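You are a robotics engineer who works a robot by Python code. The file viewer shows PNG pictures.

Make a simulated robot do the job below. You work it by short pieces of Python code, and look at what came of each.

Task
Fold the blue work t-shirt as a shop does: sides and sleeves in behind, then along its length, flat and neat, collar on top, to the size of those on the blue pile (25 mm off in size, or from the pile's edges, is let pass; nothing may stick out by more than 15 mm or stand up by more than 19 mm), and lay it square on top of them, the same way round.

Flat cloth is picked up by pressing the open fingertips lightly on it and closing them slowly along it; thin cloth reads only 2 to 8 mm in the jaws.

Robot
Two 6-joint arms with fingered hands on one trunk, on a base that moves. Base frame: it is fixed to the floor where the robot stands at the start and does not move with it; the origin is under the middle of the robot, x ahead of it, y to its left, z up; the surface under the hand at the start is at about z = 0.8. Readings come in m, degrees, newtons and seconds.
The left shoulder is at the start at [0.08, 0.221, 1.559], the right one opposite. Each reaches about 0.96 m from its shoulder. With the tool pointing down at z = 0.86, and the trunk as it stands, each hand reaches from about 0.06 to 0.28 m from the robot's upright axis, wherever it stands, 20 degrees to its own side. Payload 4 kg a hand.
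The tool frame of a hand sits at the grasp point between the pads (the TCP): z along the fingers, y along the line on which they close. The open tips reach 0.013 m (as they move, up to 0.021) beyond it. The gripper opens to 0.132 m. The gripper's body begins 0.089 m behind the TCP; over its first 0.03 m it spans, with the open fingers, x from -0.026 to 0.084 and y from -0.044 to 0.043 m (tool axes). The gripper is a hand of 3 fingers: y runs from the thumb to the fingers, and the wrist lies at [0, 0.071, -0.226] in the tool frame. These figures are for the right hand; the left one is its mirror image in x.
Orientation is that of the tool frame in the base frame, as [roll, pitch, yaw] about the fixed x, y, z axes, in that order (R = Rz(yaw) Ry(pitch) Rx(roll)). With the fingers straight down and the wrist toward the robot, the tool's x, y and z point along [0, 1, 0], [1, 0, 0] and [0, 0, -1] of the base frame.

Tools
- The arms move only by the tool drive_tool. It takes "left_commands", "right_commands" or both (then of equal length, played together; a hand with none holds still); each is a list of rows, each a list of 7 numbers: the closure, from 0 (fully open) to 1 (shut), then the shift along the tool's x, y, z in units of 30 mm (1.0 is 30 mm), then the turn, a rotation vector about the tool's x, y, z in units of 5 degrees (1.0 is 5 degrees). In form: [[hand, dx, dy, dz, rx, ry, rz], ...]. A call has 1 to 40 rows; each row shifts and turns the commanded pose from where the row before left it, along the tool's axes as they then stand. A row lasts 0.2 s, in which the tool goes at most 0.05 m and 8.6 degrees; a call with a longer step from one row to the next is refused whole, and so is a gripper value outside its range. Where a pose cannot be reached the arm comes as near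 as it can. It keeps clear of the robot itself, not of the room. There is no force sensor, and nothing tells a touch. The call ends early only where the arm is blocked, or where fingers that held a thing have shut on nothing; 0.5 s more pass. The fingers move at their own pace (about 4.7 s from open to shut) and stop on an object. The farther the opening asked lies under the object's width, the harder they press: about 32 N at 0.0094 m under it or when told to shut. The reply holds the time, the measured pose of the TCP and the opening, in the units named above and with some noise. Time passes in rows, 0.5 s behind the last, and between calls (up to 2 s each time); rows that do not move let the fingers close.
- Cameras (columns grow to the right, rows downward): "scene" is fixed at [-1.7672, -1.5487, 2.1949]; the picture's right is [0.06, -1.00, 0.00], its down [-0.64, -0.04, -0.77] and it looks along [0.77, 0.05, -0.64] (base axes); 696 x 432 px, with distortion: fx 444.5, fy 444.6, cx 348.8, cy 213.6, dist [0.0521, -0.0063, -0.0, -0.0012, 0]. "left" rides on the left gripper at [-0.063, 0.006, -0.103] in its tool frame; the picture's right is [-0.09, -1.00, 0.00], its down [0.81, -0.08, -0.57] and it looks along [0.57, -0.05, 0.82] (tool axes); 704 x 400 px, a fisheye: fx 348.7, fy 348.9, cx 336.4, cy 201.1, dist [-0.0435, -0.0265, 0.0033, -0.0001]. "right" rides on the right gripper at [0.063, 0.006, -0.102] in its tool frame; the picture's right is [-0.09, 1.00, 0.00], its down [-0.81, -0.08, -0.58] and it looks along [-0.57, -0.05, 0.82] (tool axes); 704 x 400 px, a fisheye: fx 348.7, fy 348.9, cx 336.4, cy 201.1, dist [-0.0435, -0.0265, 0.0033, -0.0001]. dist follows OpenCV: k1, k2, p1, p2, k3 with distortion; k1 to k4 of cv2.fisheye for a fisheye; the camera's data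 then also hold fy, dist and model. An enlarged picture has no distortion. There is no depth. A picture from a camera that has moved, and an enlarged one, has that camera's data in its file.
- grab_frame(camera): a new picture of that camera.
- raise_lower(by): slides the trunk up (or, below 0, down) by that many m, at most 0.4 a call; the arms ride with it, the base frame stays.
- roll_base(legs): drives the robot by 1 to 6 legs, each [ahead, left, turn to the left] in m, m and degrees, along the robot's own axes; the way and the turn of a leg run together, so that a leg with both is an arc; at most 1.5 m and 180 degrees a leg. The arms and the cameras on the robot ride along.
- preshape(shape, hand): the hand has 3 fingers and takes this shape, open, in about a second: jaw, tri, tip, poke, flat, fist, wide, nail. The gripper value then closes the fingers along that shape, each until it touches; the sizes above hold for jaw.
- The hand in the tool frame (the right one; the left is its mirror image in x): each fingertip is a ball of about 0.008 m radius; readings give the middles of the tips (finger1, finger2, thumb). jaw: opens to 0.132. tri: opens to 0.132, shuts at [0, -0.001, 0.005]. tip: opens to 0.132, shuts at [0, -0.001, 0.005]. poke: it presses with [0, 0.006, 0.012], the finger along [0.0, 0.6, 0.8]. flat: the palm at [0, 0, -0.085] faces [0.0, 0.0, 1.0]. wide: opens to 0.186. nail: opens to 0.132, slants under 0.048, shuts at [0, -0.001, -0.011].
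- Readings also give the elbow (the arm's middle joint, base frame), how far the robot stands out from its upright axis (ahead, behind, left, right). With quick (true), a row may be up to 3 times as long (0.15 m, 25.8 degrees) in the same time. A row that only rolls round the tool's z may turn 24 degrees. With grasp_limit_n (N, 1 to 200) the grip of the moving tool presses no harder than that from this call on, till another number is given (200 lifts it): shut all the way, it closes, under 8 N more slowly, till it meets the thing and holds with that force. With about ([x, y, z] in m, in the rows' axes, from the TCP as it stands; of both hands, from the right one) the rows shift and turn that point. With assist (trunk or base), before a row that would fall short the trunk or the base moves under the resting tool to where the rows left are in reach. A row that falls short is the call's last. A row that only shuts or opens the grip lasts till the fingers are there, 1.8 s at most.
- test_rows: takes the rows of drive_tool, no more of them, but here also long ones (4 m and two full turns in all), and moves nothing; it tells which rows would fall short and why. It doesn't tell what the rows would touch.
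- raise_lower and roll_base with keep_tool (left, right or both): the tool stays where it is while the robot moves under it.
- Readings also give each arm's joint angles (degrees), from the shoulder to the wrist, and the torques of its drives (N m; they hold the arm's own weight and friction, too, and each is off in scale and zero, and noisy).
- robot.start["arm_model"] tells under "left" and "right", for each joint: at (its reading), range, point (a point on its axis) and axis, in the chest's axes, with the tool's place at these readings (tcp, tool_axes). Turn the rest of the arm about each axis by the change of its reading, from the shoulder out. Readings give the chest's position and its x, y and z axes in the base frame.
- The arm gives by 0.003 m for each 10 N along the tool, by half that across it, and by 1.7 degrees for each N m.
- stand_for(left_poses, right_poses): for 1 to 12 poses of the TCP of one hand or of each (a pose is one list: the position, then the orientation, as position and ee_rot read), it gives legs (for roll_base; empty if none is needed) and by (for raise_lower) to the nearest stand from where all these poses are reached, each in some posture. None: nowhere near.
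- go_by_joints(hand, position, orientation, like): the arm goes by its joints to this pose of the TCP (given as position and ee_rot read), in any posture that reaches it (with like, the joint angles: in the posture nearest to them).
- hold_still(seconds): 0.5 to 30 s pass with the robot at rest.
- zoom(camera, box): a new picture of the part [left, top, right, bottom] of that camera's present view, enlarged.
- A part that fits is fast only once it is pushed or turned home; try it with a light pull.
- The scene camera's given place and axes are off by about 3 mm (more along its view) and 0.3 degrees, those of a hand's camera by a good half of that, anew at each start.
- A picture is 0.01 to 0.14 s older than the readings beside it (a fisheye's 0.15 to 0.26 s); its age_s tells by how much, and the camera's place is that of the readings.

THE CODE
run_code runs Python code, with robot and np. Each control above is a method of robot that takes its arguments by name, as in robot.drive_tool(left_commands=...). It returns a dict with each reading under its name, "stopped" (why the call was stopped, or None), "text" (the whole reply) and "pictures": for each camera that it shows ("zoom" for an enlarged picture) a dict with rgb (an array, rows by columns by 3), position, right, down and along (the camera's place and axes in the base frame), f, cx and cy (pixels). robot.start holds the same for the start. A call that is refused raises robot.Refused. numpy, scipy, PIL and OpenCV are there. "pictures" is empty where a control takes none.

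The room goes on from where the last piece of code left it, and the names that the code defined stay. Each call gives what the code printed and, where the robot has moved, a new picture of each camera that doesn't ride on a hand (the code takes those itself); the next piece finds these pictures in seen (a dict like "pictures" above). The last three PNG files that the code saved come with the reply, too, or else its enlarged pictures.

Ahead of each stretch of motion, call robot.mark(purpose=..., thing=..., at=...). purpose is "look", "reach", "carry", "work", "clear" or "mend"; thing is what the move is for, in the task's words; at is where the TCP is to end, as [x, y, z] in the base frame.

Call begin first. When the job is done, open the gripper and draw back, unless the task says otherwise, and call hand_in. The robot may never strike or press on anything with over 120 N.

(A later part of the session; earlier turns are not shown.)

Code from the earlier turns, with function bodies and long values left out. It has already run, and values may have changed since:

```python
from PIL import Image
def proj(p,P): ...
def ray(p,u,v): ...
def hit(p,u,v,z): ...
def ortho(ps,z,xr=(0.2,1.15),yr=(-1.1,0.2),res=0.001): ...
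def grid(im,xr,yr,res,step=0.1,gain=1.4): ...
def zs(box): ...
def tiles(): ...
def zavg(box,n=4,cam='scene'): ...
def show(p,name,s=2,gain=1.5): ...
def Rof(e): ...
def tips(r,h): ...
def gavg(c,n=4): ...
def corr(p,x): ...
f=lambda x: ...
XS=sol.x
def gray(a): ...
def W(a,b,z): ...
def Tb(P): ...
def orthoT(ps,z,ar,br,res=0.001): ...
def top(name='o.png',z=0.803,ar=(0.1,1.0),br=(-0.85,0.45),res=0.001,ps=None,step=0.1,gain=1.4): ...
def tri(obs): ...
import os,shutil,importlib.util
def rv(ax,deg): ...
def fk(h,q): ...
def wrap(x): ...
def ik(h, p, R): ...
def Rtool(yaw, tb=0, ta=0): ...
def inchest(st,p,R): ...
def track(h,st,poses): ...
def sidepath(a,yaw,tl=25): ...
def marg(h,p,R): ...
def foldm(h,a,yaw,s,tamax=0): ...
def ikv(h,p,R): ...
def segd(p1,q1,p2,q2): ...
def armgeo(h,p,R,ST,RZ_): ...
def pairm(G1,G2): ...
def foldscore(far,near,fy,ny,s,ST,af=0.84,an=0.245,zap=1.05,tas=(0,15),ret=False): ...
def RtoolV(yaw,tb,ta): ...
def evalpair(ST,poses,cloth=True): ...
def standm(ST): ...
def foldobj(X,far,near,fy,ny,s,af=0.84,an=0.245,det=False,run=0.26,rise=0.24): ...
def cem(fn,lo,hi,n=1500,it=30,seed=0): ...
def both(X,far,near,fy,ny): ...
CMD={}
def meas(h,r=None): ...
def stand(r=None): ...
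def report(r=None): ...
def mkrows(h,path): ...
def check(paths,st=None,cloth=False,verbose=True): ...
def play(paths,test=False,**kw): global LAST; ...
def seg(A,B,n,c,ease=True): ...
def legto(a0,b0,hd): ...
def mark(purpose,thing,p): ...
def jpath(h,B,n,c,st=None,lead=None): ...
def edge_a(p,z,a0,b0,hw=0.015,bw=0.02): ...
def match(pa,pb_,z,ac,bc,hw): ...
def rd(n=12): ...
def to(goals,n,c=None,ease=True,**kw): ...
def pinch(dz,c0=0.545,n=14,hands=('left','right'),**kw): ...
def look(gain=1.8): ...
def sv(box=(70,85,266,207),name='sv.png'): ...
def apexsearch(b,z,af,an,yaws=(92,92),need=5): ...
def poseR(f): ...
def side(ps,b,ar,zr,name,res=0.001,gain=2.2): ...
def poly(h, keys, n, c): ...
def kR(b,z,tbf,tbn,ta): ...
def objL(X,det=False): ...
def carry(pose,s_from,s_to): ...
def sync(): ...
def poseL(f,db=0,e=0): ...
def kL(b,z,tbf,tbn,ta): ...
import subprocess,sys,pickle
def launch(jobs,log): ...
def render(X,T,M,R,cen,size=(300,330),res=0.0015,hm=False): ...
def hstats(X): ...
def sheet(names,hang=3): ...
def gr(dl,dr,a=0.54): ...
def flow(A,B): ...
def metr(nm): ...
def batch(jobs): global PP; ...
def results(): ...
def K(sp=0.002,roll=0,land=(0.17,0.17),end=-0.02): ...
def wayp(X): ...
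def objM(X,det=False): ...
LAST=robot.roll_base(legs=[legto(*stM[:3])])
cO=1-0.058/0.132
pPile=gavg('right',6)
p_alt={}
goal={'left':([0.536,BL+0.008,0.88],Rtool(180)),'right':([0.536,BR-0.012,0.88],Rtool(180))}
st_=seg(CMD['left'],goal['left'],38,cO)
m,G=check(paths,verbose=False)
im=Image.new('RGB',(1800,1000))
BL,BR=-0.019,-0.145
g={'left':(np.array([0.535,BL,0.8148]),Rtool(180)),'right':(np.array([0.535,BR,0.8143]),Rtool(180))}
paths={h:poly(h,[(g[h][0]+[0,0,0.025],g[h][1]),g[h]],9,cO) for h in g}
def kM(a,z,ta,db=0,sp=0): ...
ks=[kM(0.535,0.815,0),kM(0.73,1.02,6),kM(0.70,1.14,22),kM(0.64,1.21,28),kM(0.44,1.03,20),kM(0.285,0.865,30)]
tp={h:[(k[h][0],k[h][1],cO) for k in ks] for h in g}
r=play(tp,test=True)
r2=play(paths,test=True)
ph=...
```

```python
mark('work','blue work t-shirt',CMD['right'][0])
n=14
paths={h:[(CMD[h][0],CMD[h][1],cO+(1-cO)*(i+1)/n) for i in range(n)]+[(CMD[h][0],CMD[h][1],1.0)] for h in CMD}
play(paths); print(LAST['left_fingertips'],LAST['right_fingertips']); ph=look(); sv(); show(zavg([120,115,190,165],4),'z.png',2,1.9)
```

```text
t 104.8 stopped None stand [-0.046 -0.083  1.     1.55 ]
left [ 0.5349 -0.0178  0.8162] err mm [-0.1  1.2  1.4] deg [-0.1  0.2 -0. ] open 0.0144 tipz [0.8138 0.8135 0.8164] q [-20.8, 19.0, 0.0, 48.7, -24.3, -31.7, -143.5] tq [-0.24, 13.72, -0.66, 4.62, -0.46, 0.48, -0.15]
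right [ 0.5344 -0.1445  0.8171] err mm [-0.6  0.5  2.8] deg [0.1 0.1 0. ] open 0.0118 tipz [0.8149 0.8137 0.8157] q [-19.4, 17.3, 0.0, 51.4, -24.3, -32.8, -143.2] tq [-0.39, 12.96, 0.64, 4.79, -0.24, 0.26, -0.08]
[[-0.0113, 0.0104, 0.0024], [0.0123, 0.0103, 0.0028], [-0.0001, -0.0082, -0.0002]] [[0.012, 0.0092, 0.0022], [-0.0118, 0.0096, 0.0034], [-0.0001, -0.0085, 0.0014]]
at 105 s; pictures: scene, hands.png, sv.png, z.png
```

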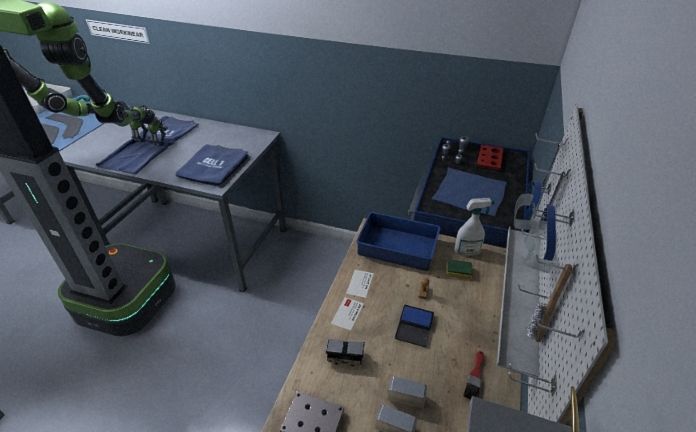

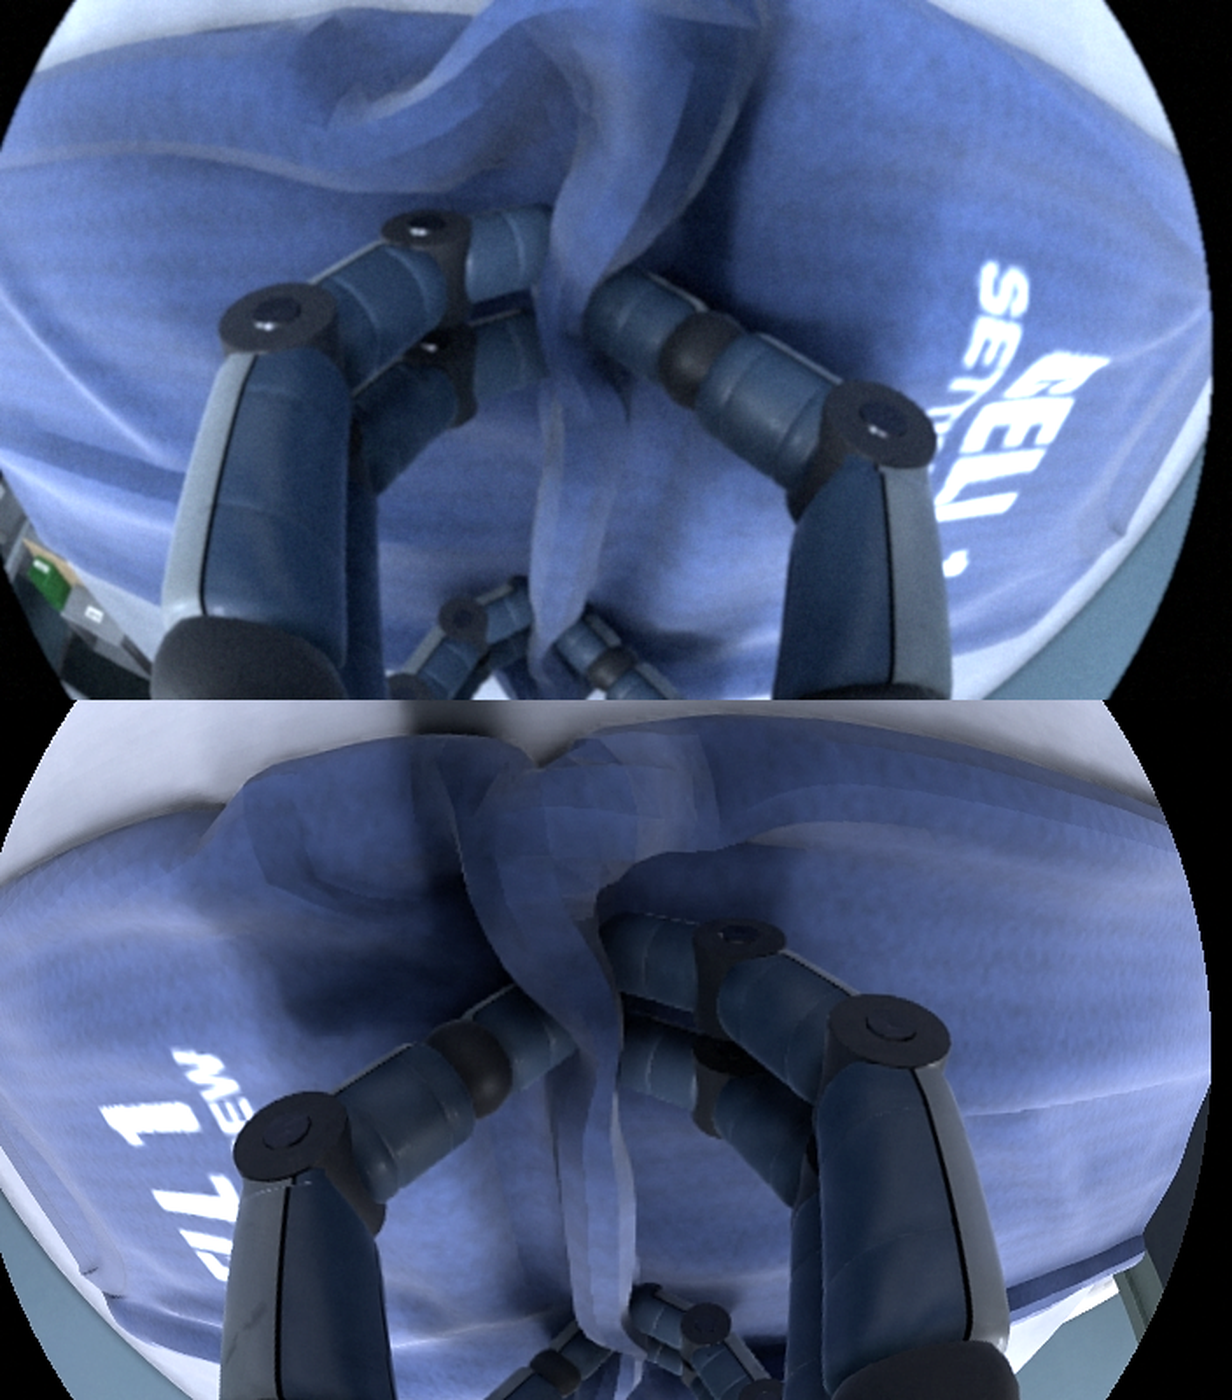

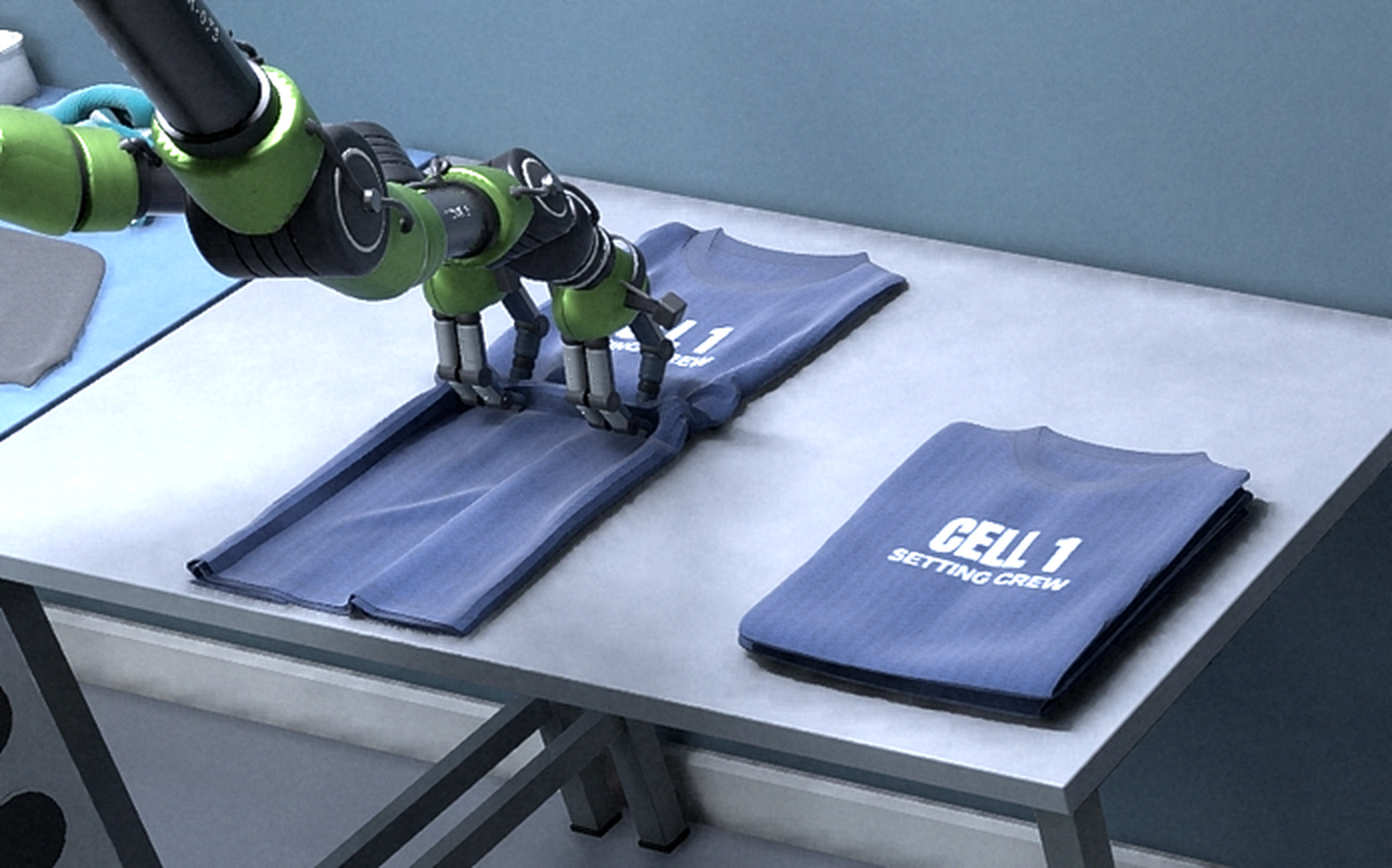

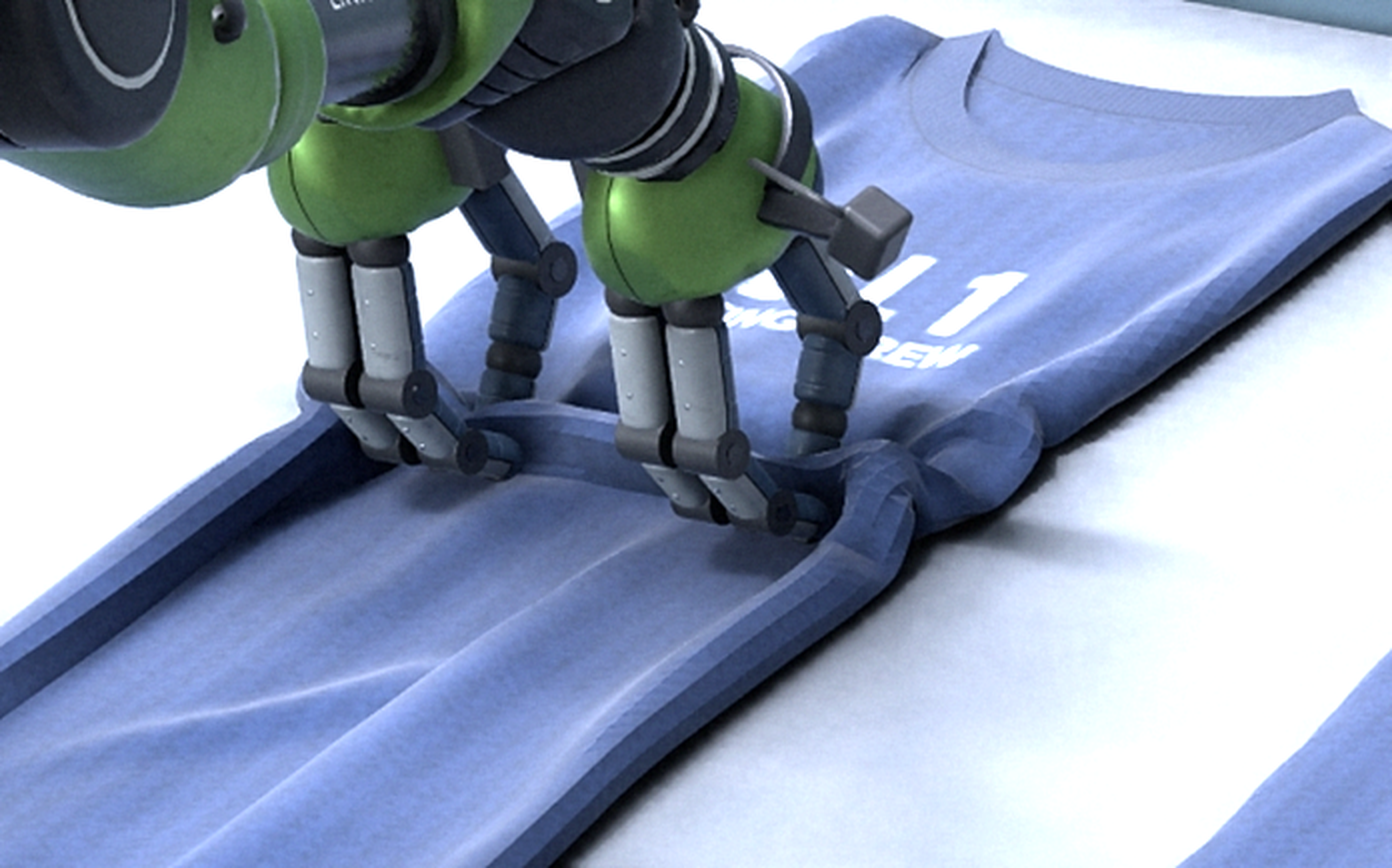

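```python
mark('work','blue work t-shirt',[0.73,BR,1.02])
k=kM(0.645,0.945,3,sp=0.001)
paths={h:seg(CMD[h],k[h],12,1.0) for h in CMD}
play(paths); ph=look(); sv((70,70,266,192)); show(zavg([120,100,200,165],4),'z.png',2,2.1)
```

```text
t 108.0 stopped None stand [-0.046 -0.083  1.     1.55 ]
left [ 0.6451 -0.0163  0.9452] err mm [0.1 1.7 0.2] deg [-0.1  0.2 -0.1] open 0.0127 tipz [0.9411 0.9417 0.9458] q [-17.3, 29.0, 0.0, 55.3, -15.9, -43.6, -156.3] tq [-0.02, 19.02, -1.08, 5.69, -0.73, 0.61, -0.17]
right [ 0.6449 -0.1455  0.9464] err mm [-0.1  0.5  1.4] deg [0.1 0.2 0.1] open 0.0118 tipz [0.9437 0.9427 0.9454] q [-15.7, 27.4, 0.0, 58.0, -15.9, -44.8, -156.1] tq [-0.04, 17.94, 1.02, 6.68, -0.35, 0.48, -0.13]
at 108 s; pictures: scene, hands.png, sv.png, z.png
```

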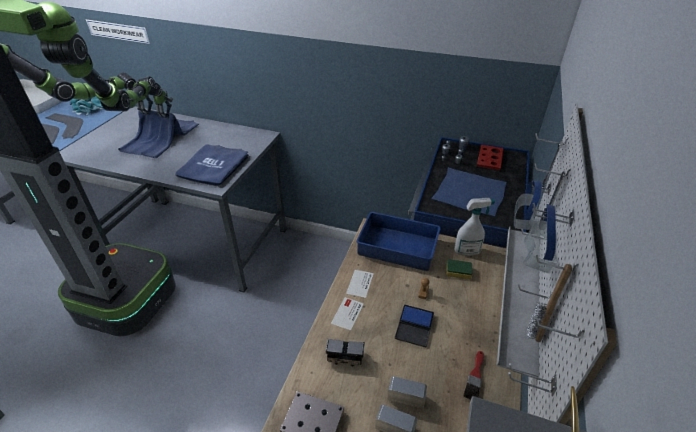

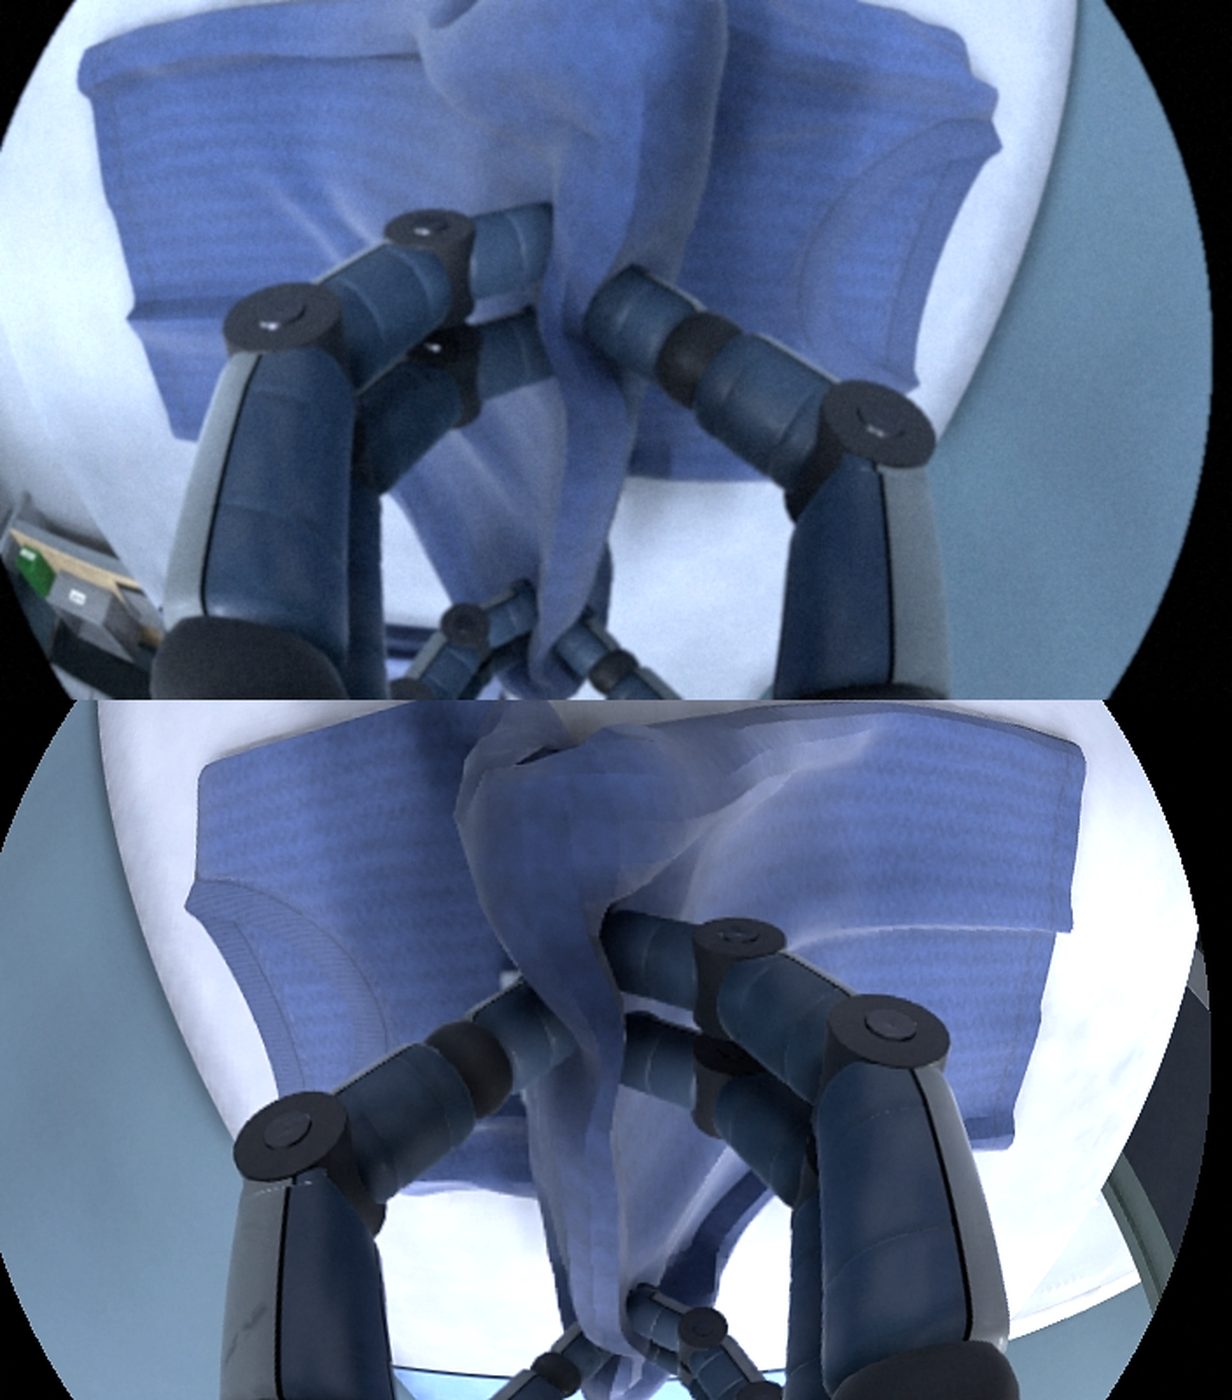

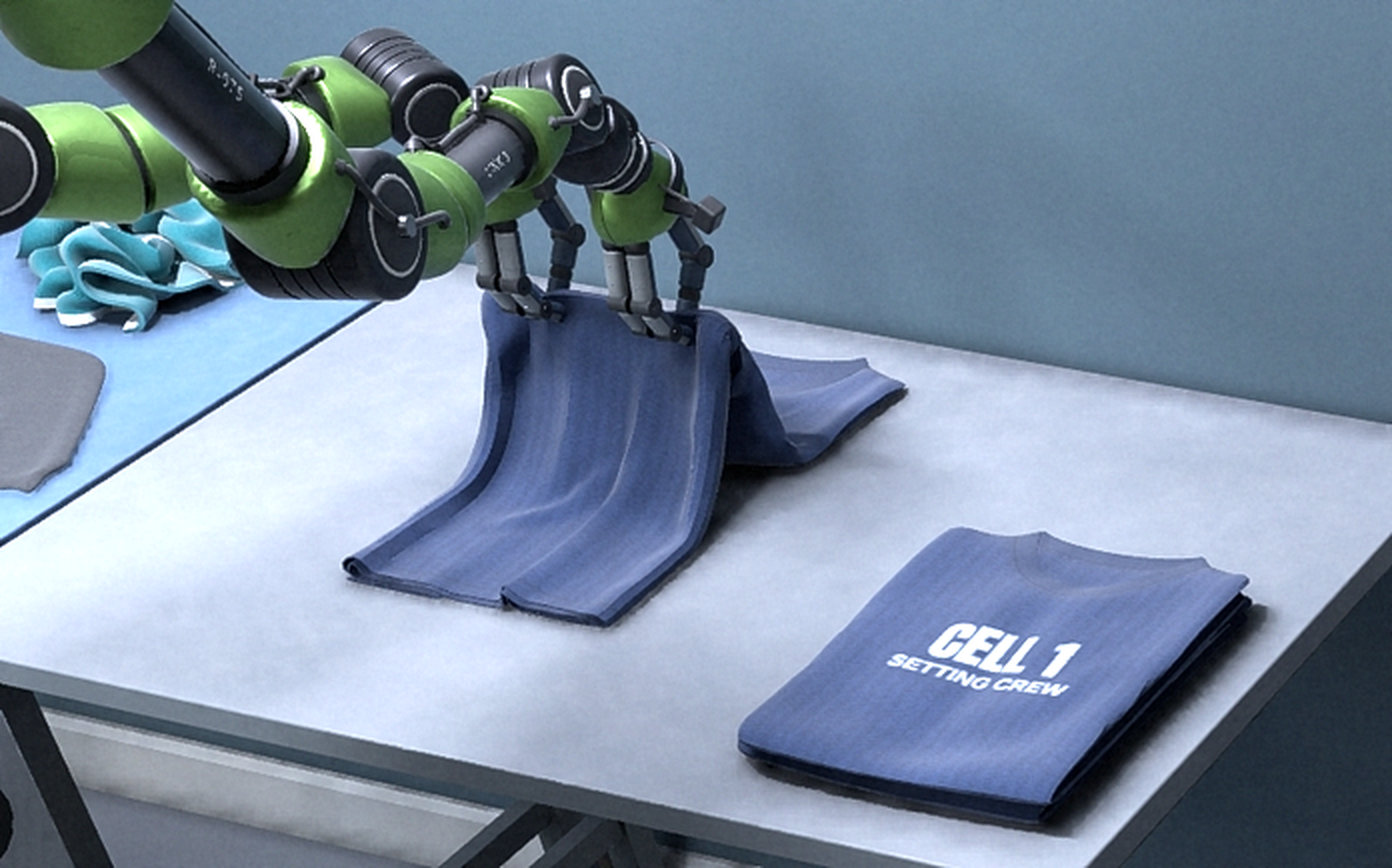

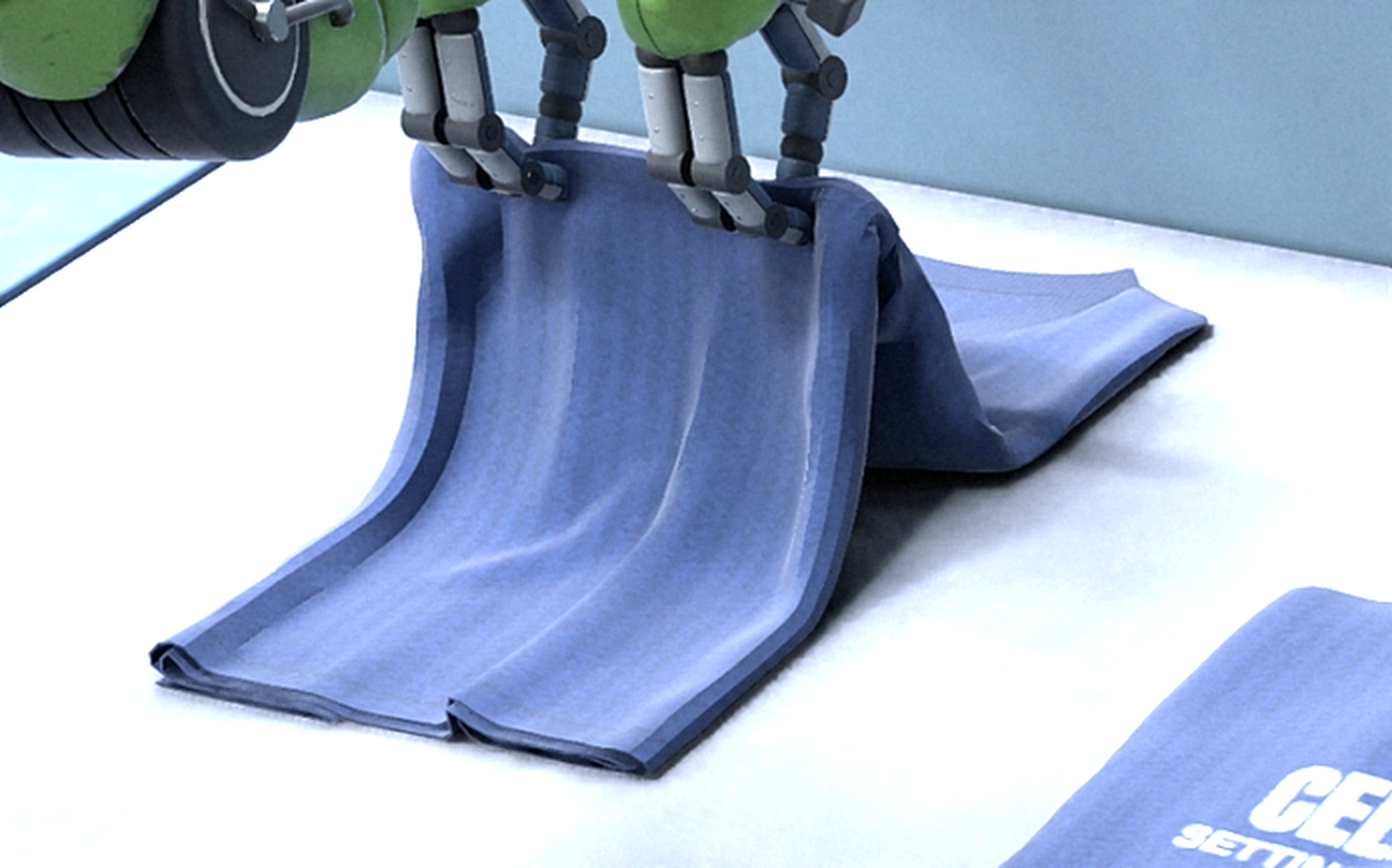

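```python
ks=[kM(0.745,1.05,8,sp=0.001),kM(0.765,1.12,18,sp=0.001),kM(0.735,1.18,24,sp=0.001),kM(0.67,1.215,26,sp=0.001)]
paths={h:poly(h,[k[h] for k in ks],24,1.0) for h in CMD}
m,G=check(paths); r=play(paths,test=True)
mark('carry','blue work t-shirt',ks[-1]['right'][0])
if 'every row' in r['text']: play(paths)
ph=look(); pa=sv((70,50,266,172)); pa2=corr(zavg([130,60,230,150],4),XS); show(pa2,'z.png',2,2.3)
```

```text
margin [5. 5. 5. 5. 5. 5. 5. 5. 5. 5. 5. 5. 5. 5. 5. 5. 5. 5. 5. 5. 5. 5. 5. 5.]
left jm [16. 16. 16. 15. 15. 15. 14. 14. 14. 14. 13. 13. 13. 13. 12. 12. 11. 11. 10. 10. 10. 10.  9.  9.] 
  q_end [ -19.   25.    0.   98.  -19.  -60. -163.]
right jm [16. 16. 16. 15. 15. 14. 14. 14. 13. 13. 13. 13. 13. 13. 12. 12. 11. 11. 10. 10. 10. 10. 10.  9.] 
  q_end [ -17.   24.    0.  100.  -19.  -61. -163.]
every row is in reach
left fingertips at the last pose, as now bent (base frame): [[0.639, -0.175, 1.208], [0.634, -0.198, 1.209], [0.65, -0.19, 1.219]]
right fingertips at the last pose, as now bent (base frame): [[0.6, -0.323, 1.21], [0.606, -0.299, 1.21], [0.618, -0.315, 1.22]]
t 114.1 stopped None stand [-0.046 -0.083  1.     1.55 ]
left [ 0.6698 -0.0164  1.2154] err mm [-0.2  1.6  0.4] deg [ 0.   0.2 -0.1] open 0.0127 tipz [1.2079 1.2089 1.2191] q [-19.1, 25.3, 0.0, 99.1, -18.9, -60.9, -163.0] tq [-0.42, 17.97, -0.64, 6.51, -0.87, 0.95, -0.13]
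right [ 0.6697 -0.1452  1.2162] err mm [-0.3  0.8  1.2] deg [-0.2  0.1  0.1] open 0.012 tipz [1.2102 1.2094 1.2187] q [-17.7, 24.4, 0.0, 100.7, -19.5, -61.6, -162.8] tq [0.2, 17.81, 0.66, 6.05, -0.41, 0.89, -0.09]
at 114 s; pictures: scene, hands.png, sv.png, z.png
```

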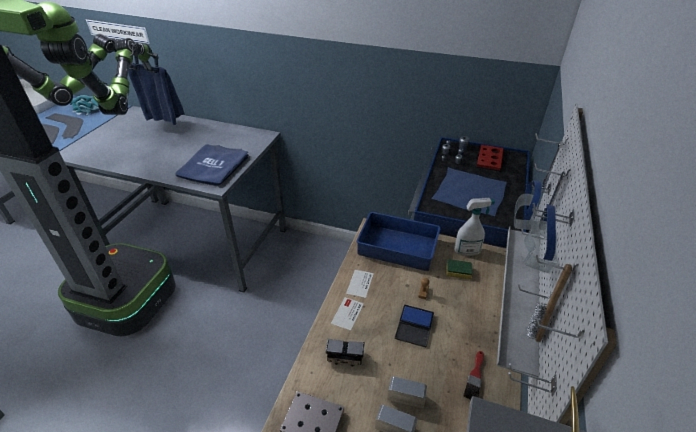

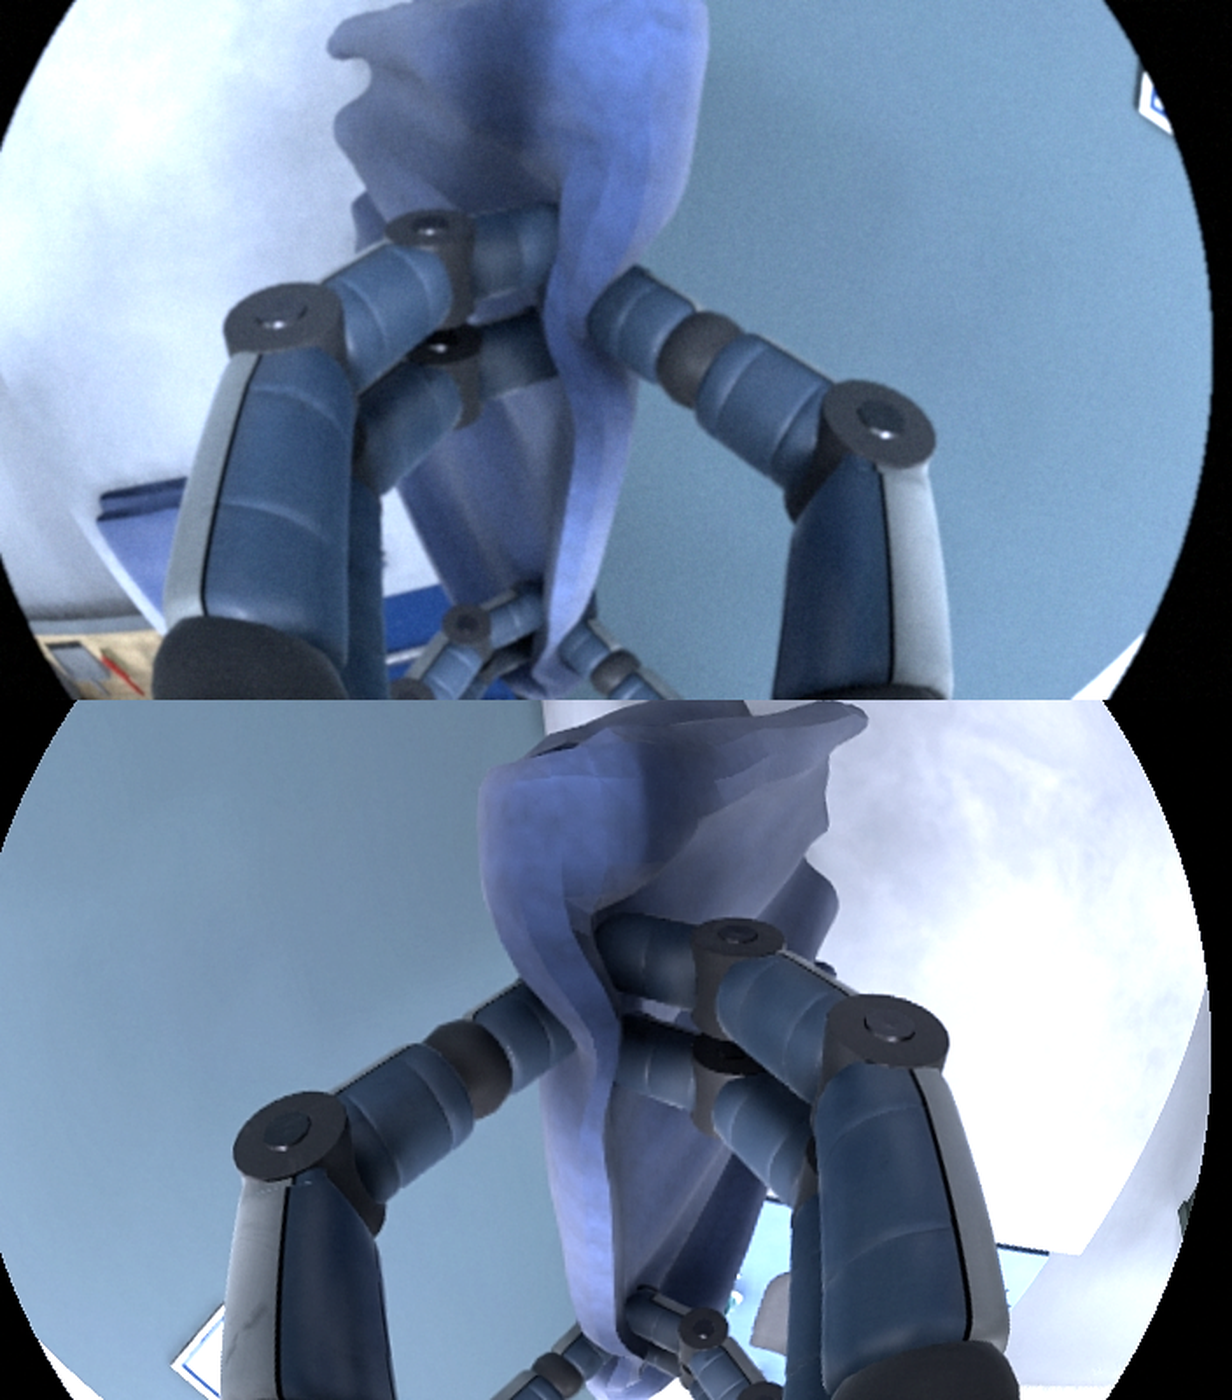

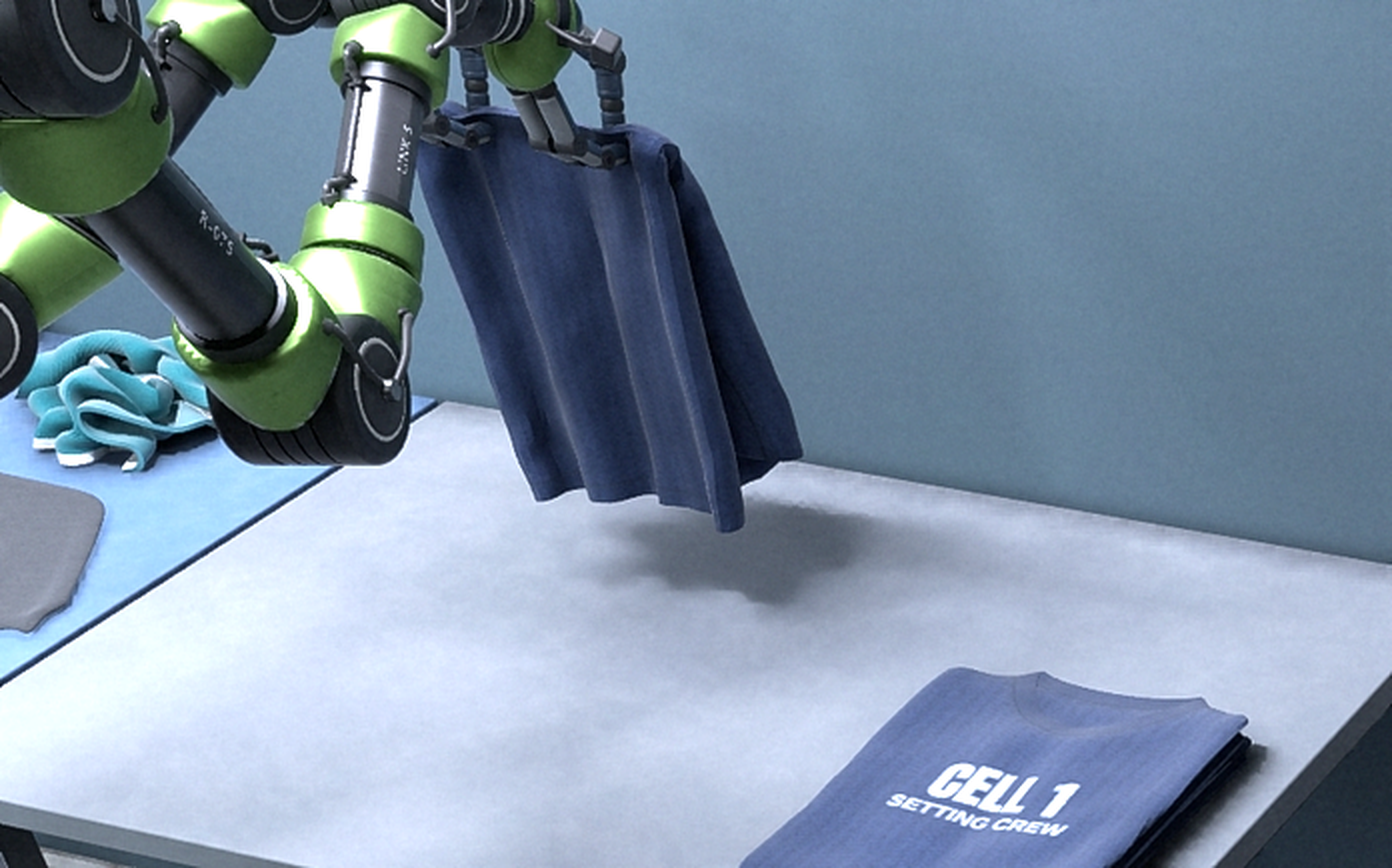

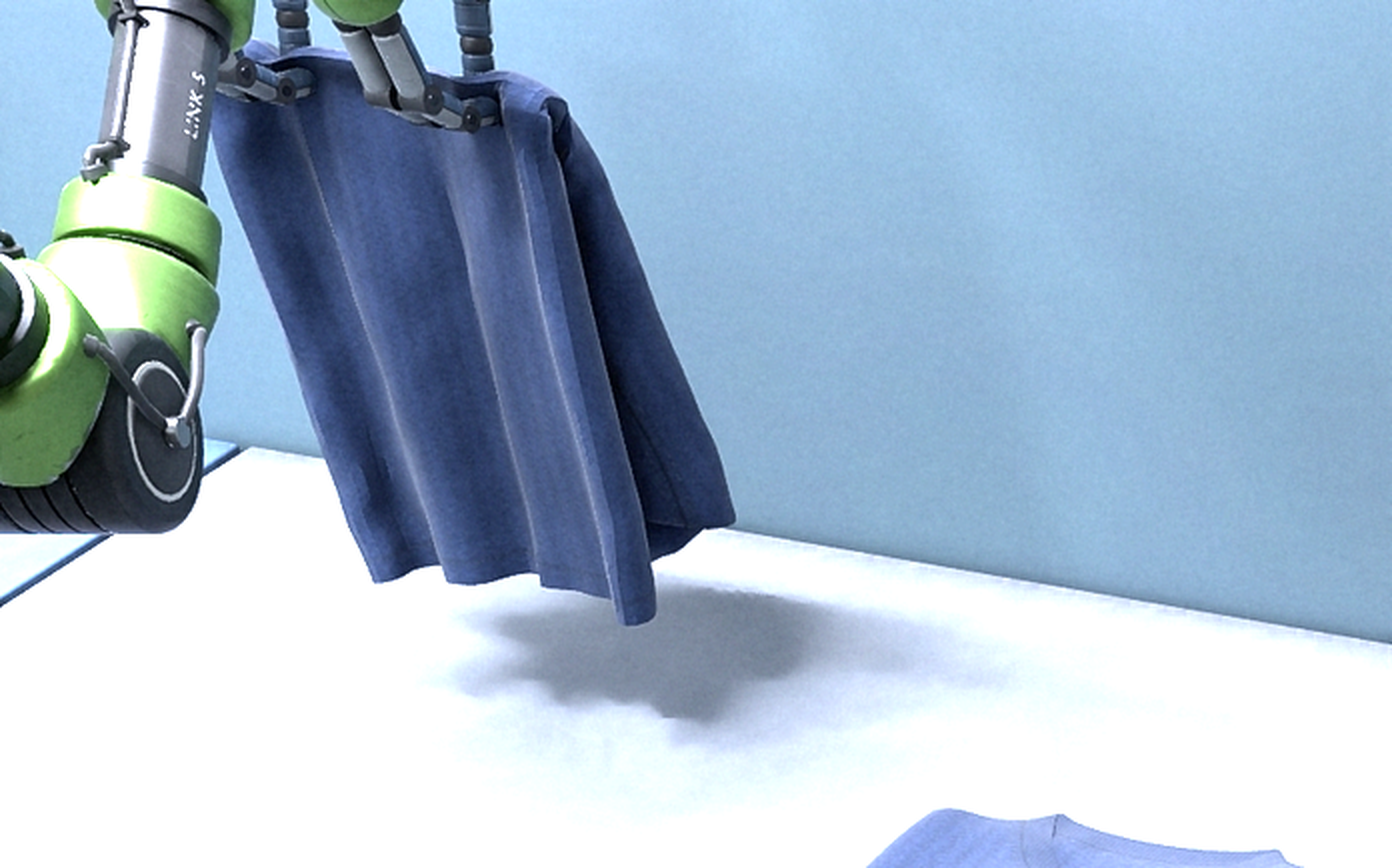

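```python
s_=pa2['rgb'].shape[1]/1392
for nm,sc,h,hc in [('hemR',(637,622),'right',(862,18)),('hemL',(380,580),'left',(335,45)),('hem2',(465,583),'left',(338,125)),('hem3',(548,588),'right',(835,195))]:
    X,e=tri([(pa2,sc[0]*s_,sc[1]*s_),(ph[h],hc[0]/1.75,hc[1]/1.75)]); print(nm,Tb(X).round(3),np.round(e,3))
for z in (0.89,0.90,0.91): print('shR',Tb(hit(pa2,733*s_,520*s_,z)).round(3))
show(zavg([250,0,560,160],6,'right'),'hr.png',1.5,2.2); show(zavg([150,0,460,180],6,'left'),'hl.png',1.5,2.2)
```

```text
hemR [ 0.629 -0.192  0.899] [0.002 0.002]
hemL [0.64  0.006 0.889] [0.001 0.001]
hem2 [ 0.643 -0.053  0.894] [0.003 0.003]
hem3 [ 0.655 -0.08   0.892] [0.023 0.023]
shR [ 0.78  -0.159  0.89 ]
shR [ 0.764 -0.173  0.9  ]
shR [ 0.748 -0.186  0.91 ]
at 114 s; pictures: hr.png, hl.png
```

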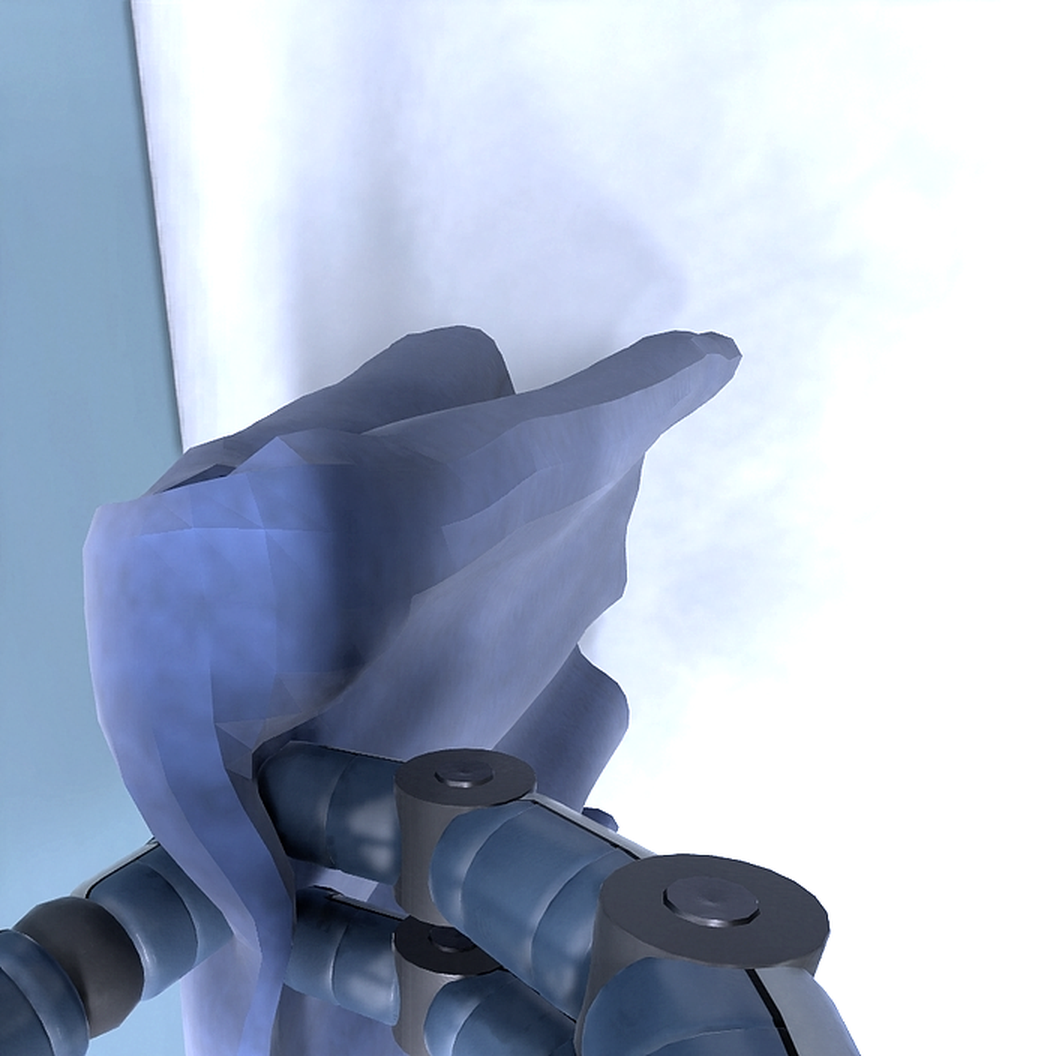

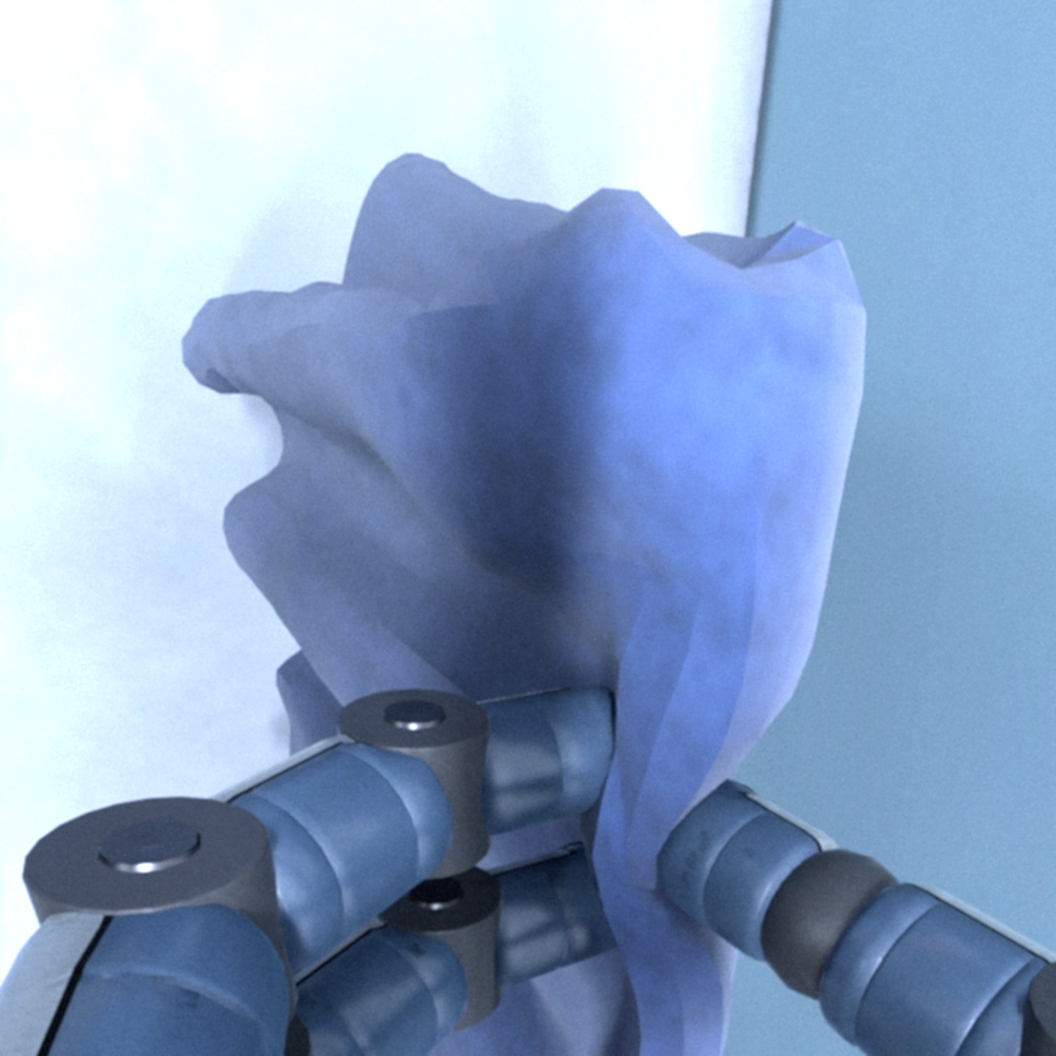

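```python
src=open('mycloth.py').read()
src=src.replace("    cur=np.zeros(5)\n    for key in keys:\n        T=key[0]; nxt=np.zeros(5); nxt[:len(key)-1]=key[1:]","    cur=np.zeros(6)\n    for ik,key in enumerate(keys):\n        T=key[0]; nxt=np.zeros(6); nxt[:len(key)-1]=key[1:]\n        if ik==3 and len(c)>4: C.mu_t=c[4]")
src=src.replace("[k[0],np.sign(g[1])*k[2],k[1]]","[k[0],np.sign(g[1])*k[2]+k[5],k[1]]").replace("C.run(T,f,drag=4)","C.run(T,f,drag=4 if ik<3 else 1.5)")
open('mycloth.py','w').write(src)
def hemshape(nm,i):
    D=pickle.load(open(nm+'.pkl','rb')); X=D['snaps'][i]; M=D['M']; k=M[:,0]<0.21; k2=(M[:,0]>0.84)
    return 'hem w %.3f depth %.3f | collar w %.3f'%(np.ptp(X[k,1]),np.ptp(X[k,0]),np.ptp(X[k2,1]))
up=[(1.0,0.16,0.18,0.001),(1.0,0.33,0.39,0.001),(0.9,0.33,0.39,0.001)]
land=[(0.4,0.33,0.35,0.001),(1.0,0.15,0.17,0.001),(1.0,-0.025,0.015,0.001)]
jobs=[]
for i,(mt,d) in enumerate([((0.010,60,0.3,0.6,0.6),(0.075,0.065)),((0.010,100,0.3,0.6,0.6),(0.075,0.065)),((0.012,60,0.3,0.6,0.6),(0.09,0.075)),((0.008,100,0.3,0.6,0.6),(0.075,0.065)),((0.010,60,0.3,0.6,0.6),(0.09,0.07)),((0.012,30,0.3,0.6,0.6),(0.095,0.075))]):
    jobs.append(('m%d'%i,mt,gr(*d,0.53),up+land))
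batch(jobs); results()
for j in jobs: print(j[0],hemshape(j[0],3),'||',hemshape(j[0],-1))
sheet([j[0] for j in jobs][:5])
```

```text
m0       flare top L   6 R   8 | bottom L   1 R   3 | len 0.367 | h [16. 25. 33. 37.]
m1       flare top L  -1 R  33 | bottom L   2 R  14 | len 0.364 | h [15. 27. 32. 37.]
m2       flare top L  14 R   7 | bottom L  -2 R  -2 | len 0.362 | h [16. 24. 26. 28.]
m3       flare top L   1 R   7 | bottom L   5 R   3 | len 0.359 | h [17. 29. 34. 37.]
m4       flare top L  -0 R   0 | bottom L  -0 R   1 | len 0.351 | h [17. 27. 38. 43.]
m5       flare top L  -3 R  15 | bottom L  -3 R   1 | len 0.360 | h [16. 24. 29. 30.]
m0 hem w 0.255 depth 0.042 | collar w 0.256 || hem w 0.277 depth 0.007 | collar w 0.284
m1 hem w 0.263 depth 0.044 | collar w 0.261 || hem w 0.291 depth 0.009 | collar w 0.305
m2 hem w 0.222 depth 0.069 | collar w 0.218 || hem w 0.247 depth 0.027 | collar w 0.296
m3 hem w 0.240 depth 0.056 | collar w 0.228 || hem w 0.276 depth 0.025 | collar w 0.274
m4 hem w 0.218 depth 0.073 | collar w 0.224 || hem w 0.254 depth 0.022 | collar w 0.245
m5 hem w 0.192 depth 0.069 | collar w 0.230 || hem w 0.237 depth 0.037 | collar w 0.279
m0 start (array([ 6. , 10. , 12.5, 12.6]), (np.float32(0.69), np.float32(0.275))) end (array([16.2, 25. , 32.7, 37.2]), (np.float32(0.367), np.float32(0.289)))
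m1 start (array([ 6. , 10. , 12.4, 12.5]), (np.float32(0.69), np.float32(0.275))) end (array([14.8, 26.6, 31.9, 36.9]), (np.float32(0.364), np.float32(0.309)))
m2 start (array([ 6. , 10.2, 12.3, 12.4]), (np.float32(0.69), np.float32(0.275))) end (array([16.3, 24.1, 26.4, 28. ]), (np.float32(0.362), np.float32(0.296)))
m3 start (array([ 6. , 10. , 12.6, 12.7]), (np.float32(0.69), np.float32(0.275))) end (array([17.2, 29.1, 34.3, 37.2]), (np.float32(0.359), np.float32(0.287)))
m4 start (array([ 6. , 10. , 12.5, 12.6]), (np.float32(0.69), np.float32(0.275))) end (array([16.7, 26.8, 38. , 42.8]), (np.float32(0.351), np.float32(0.276)))
at 114 s; pictures: sim.png
```

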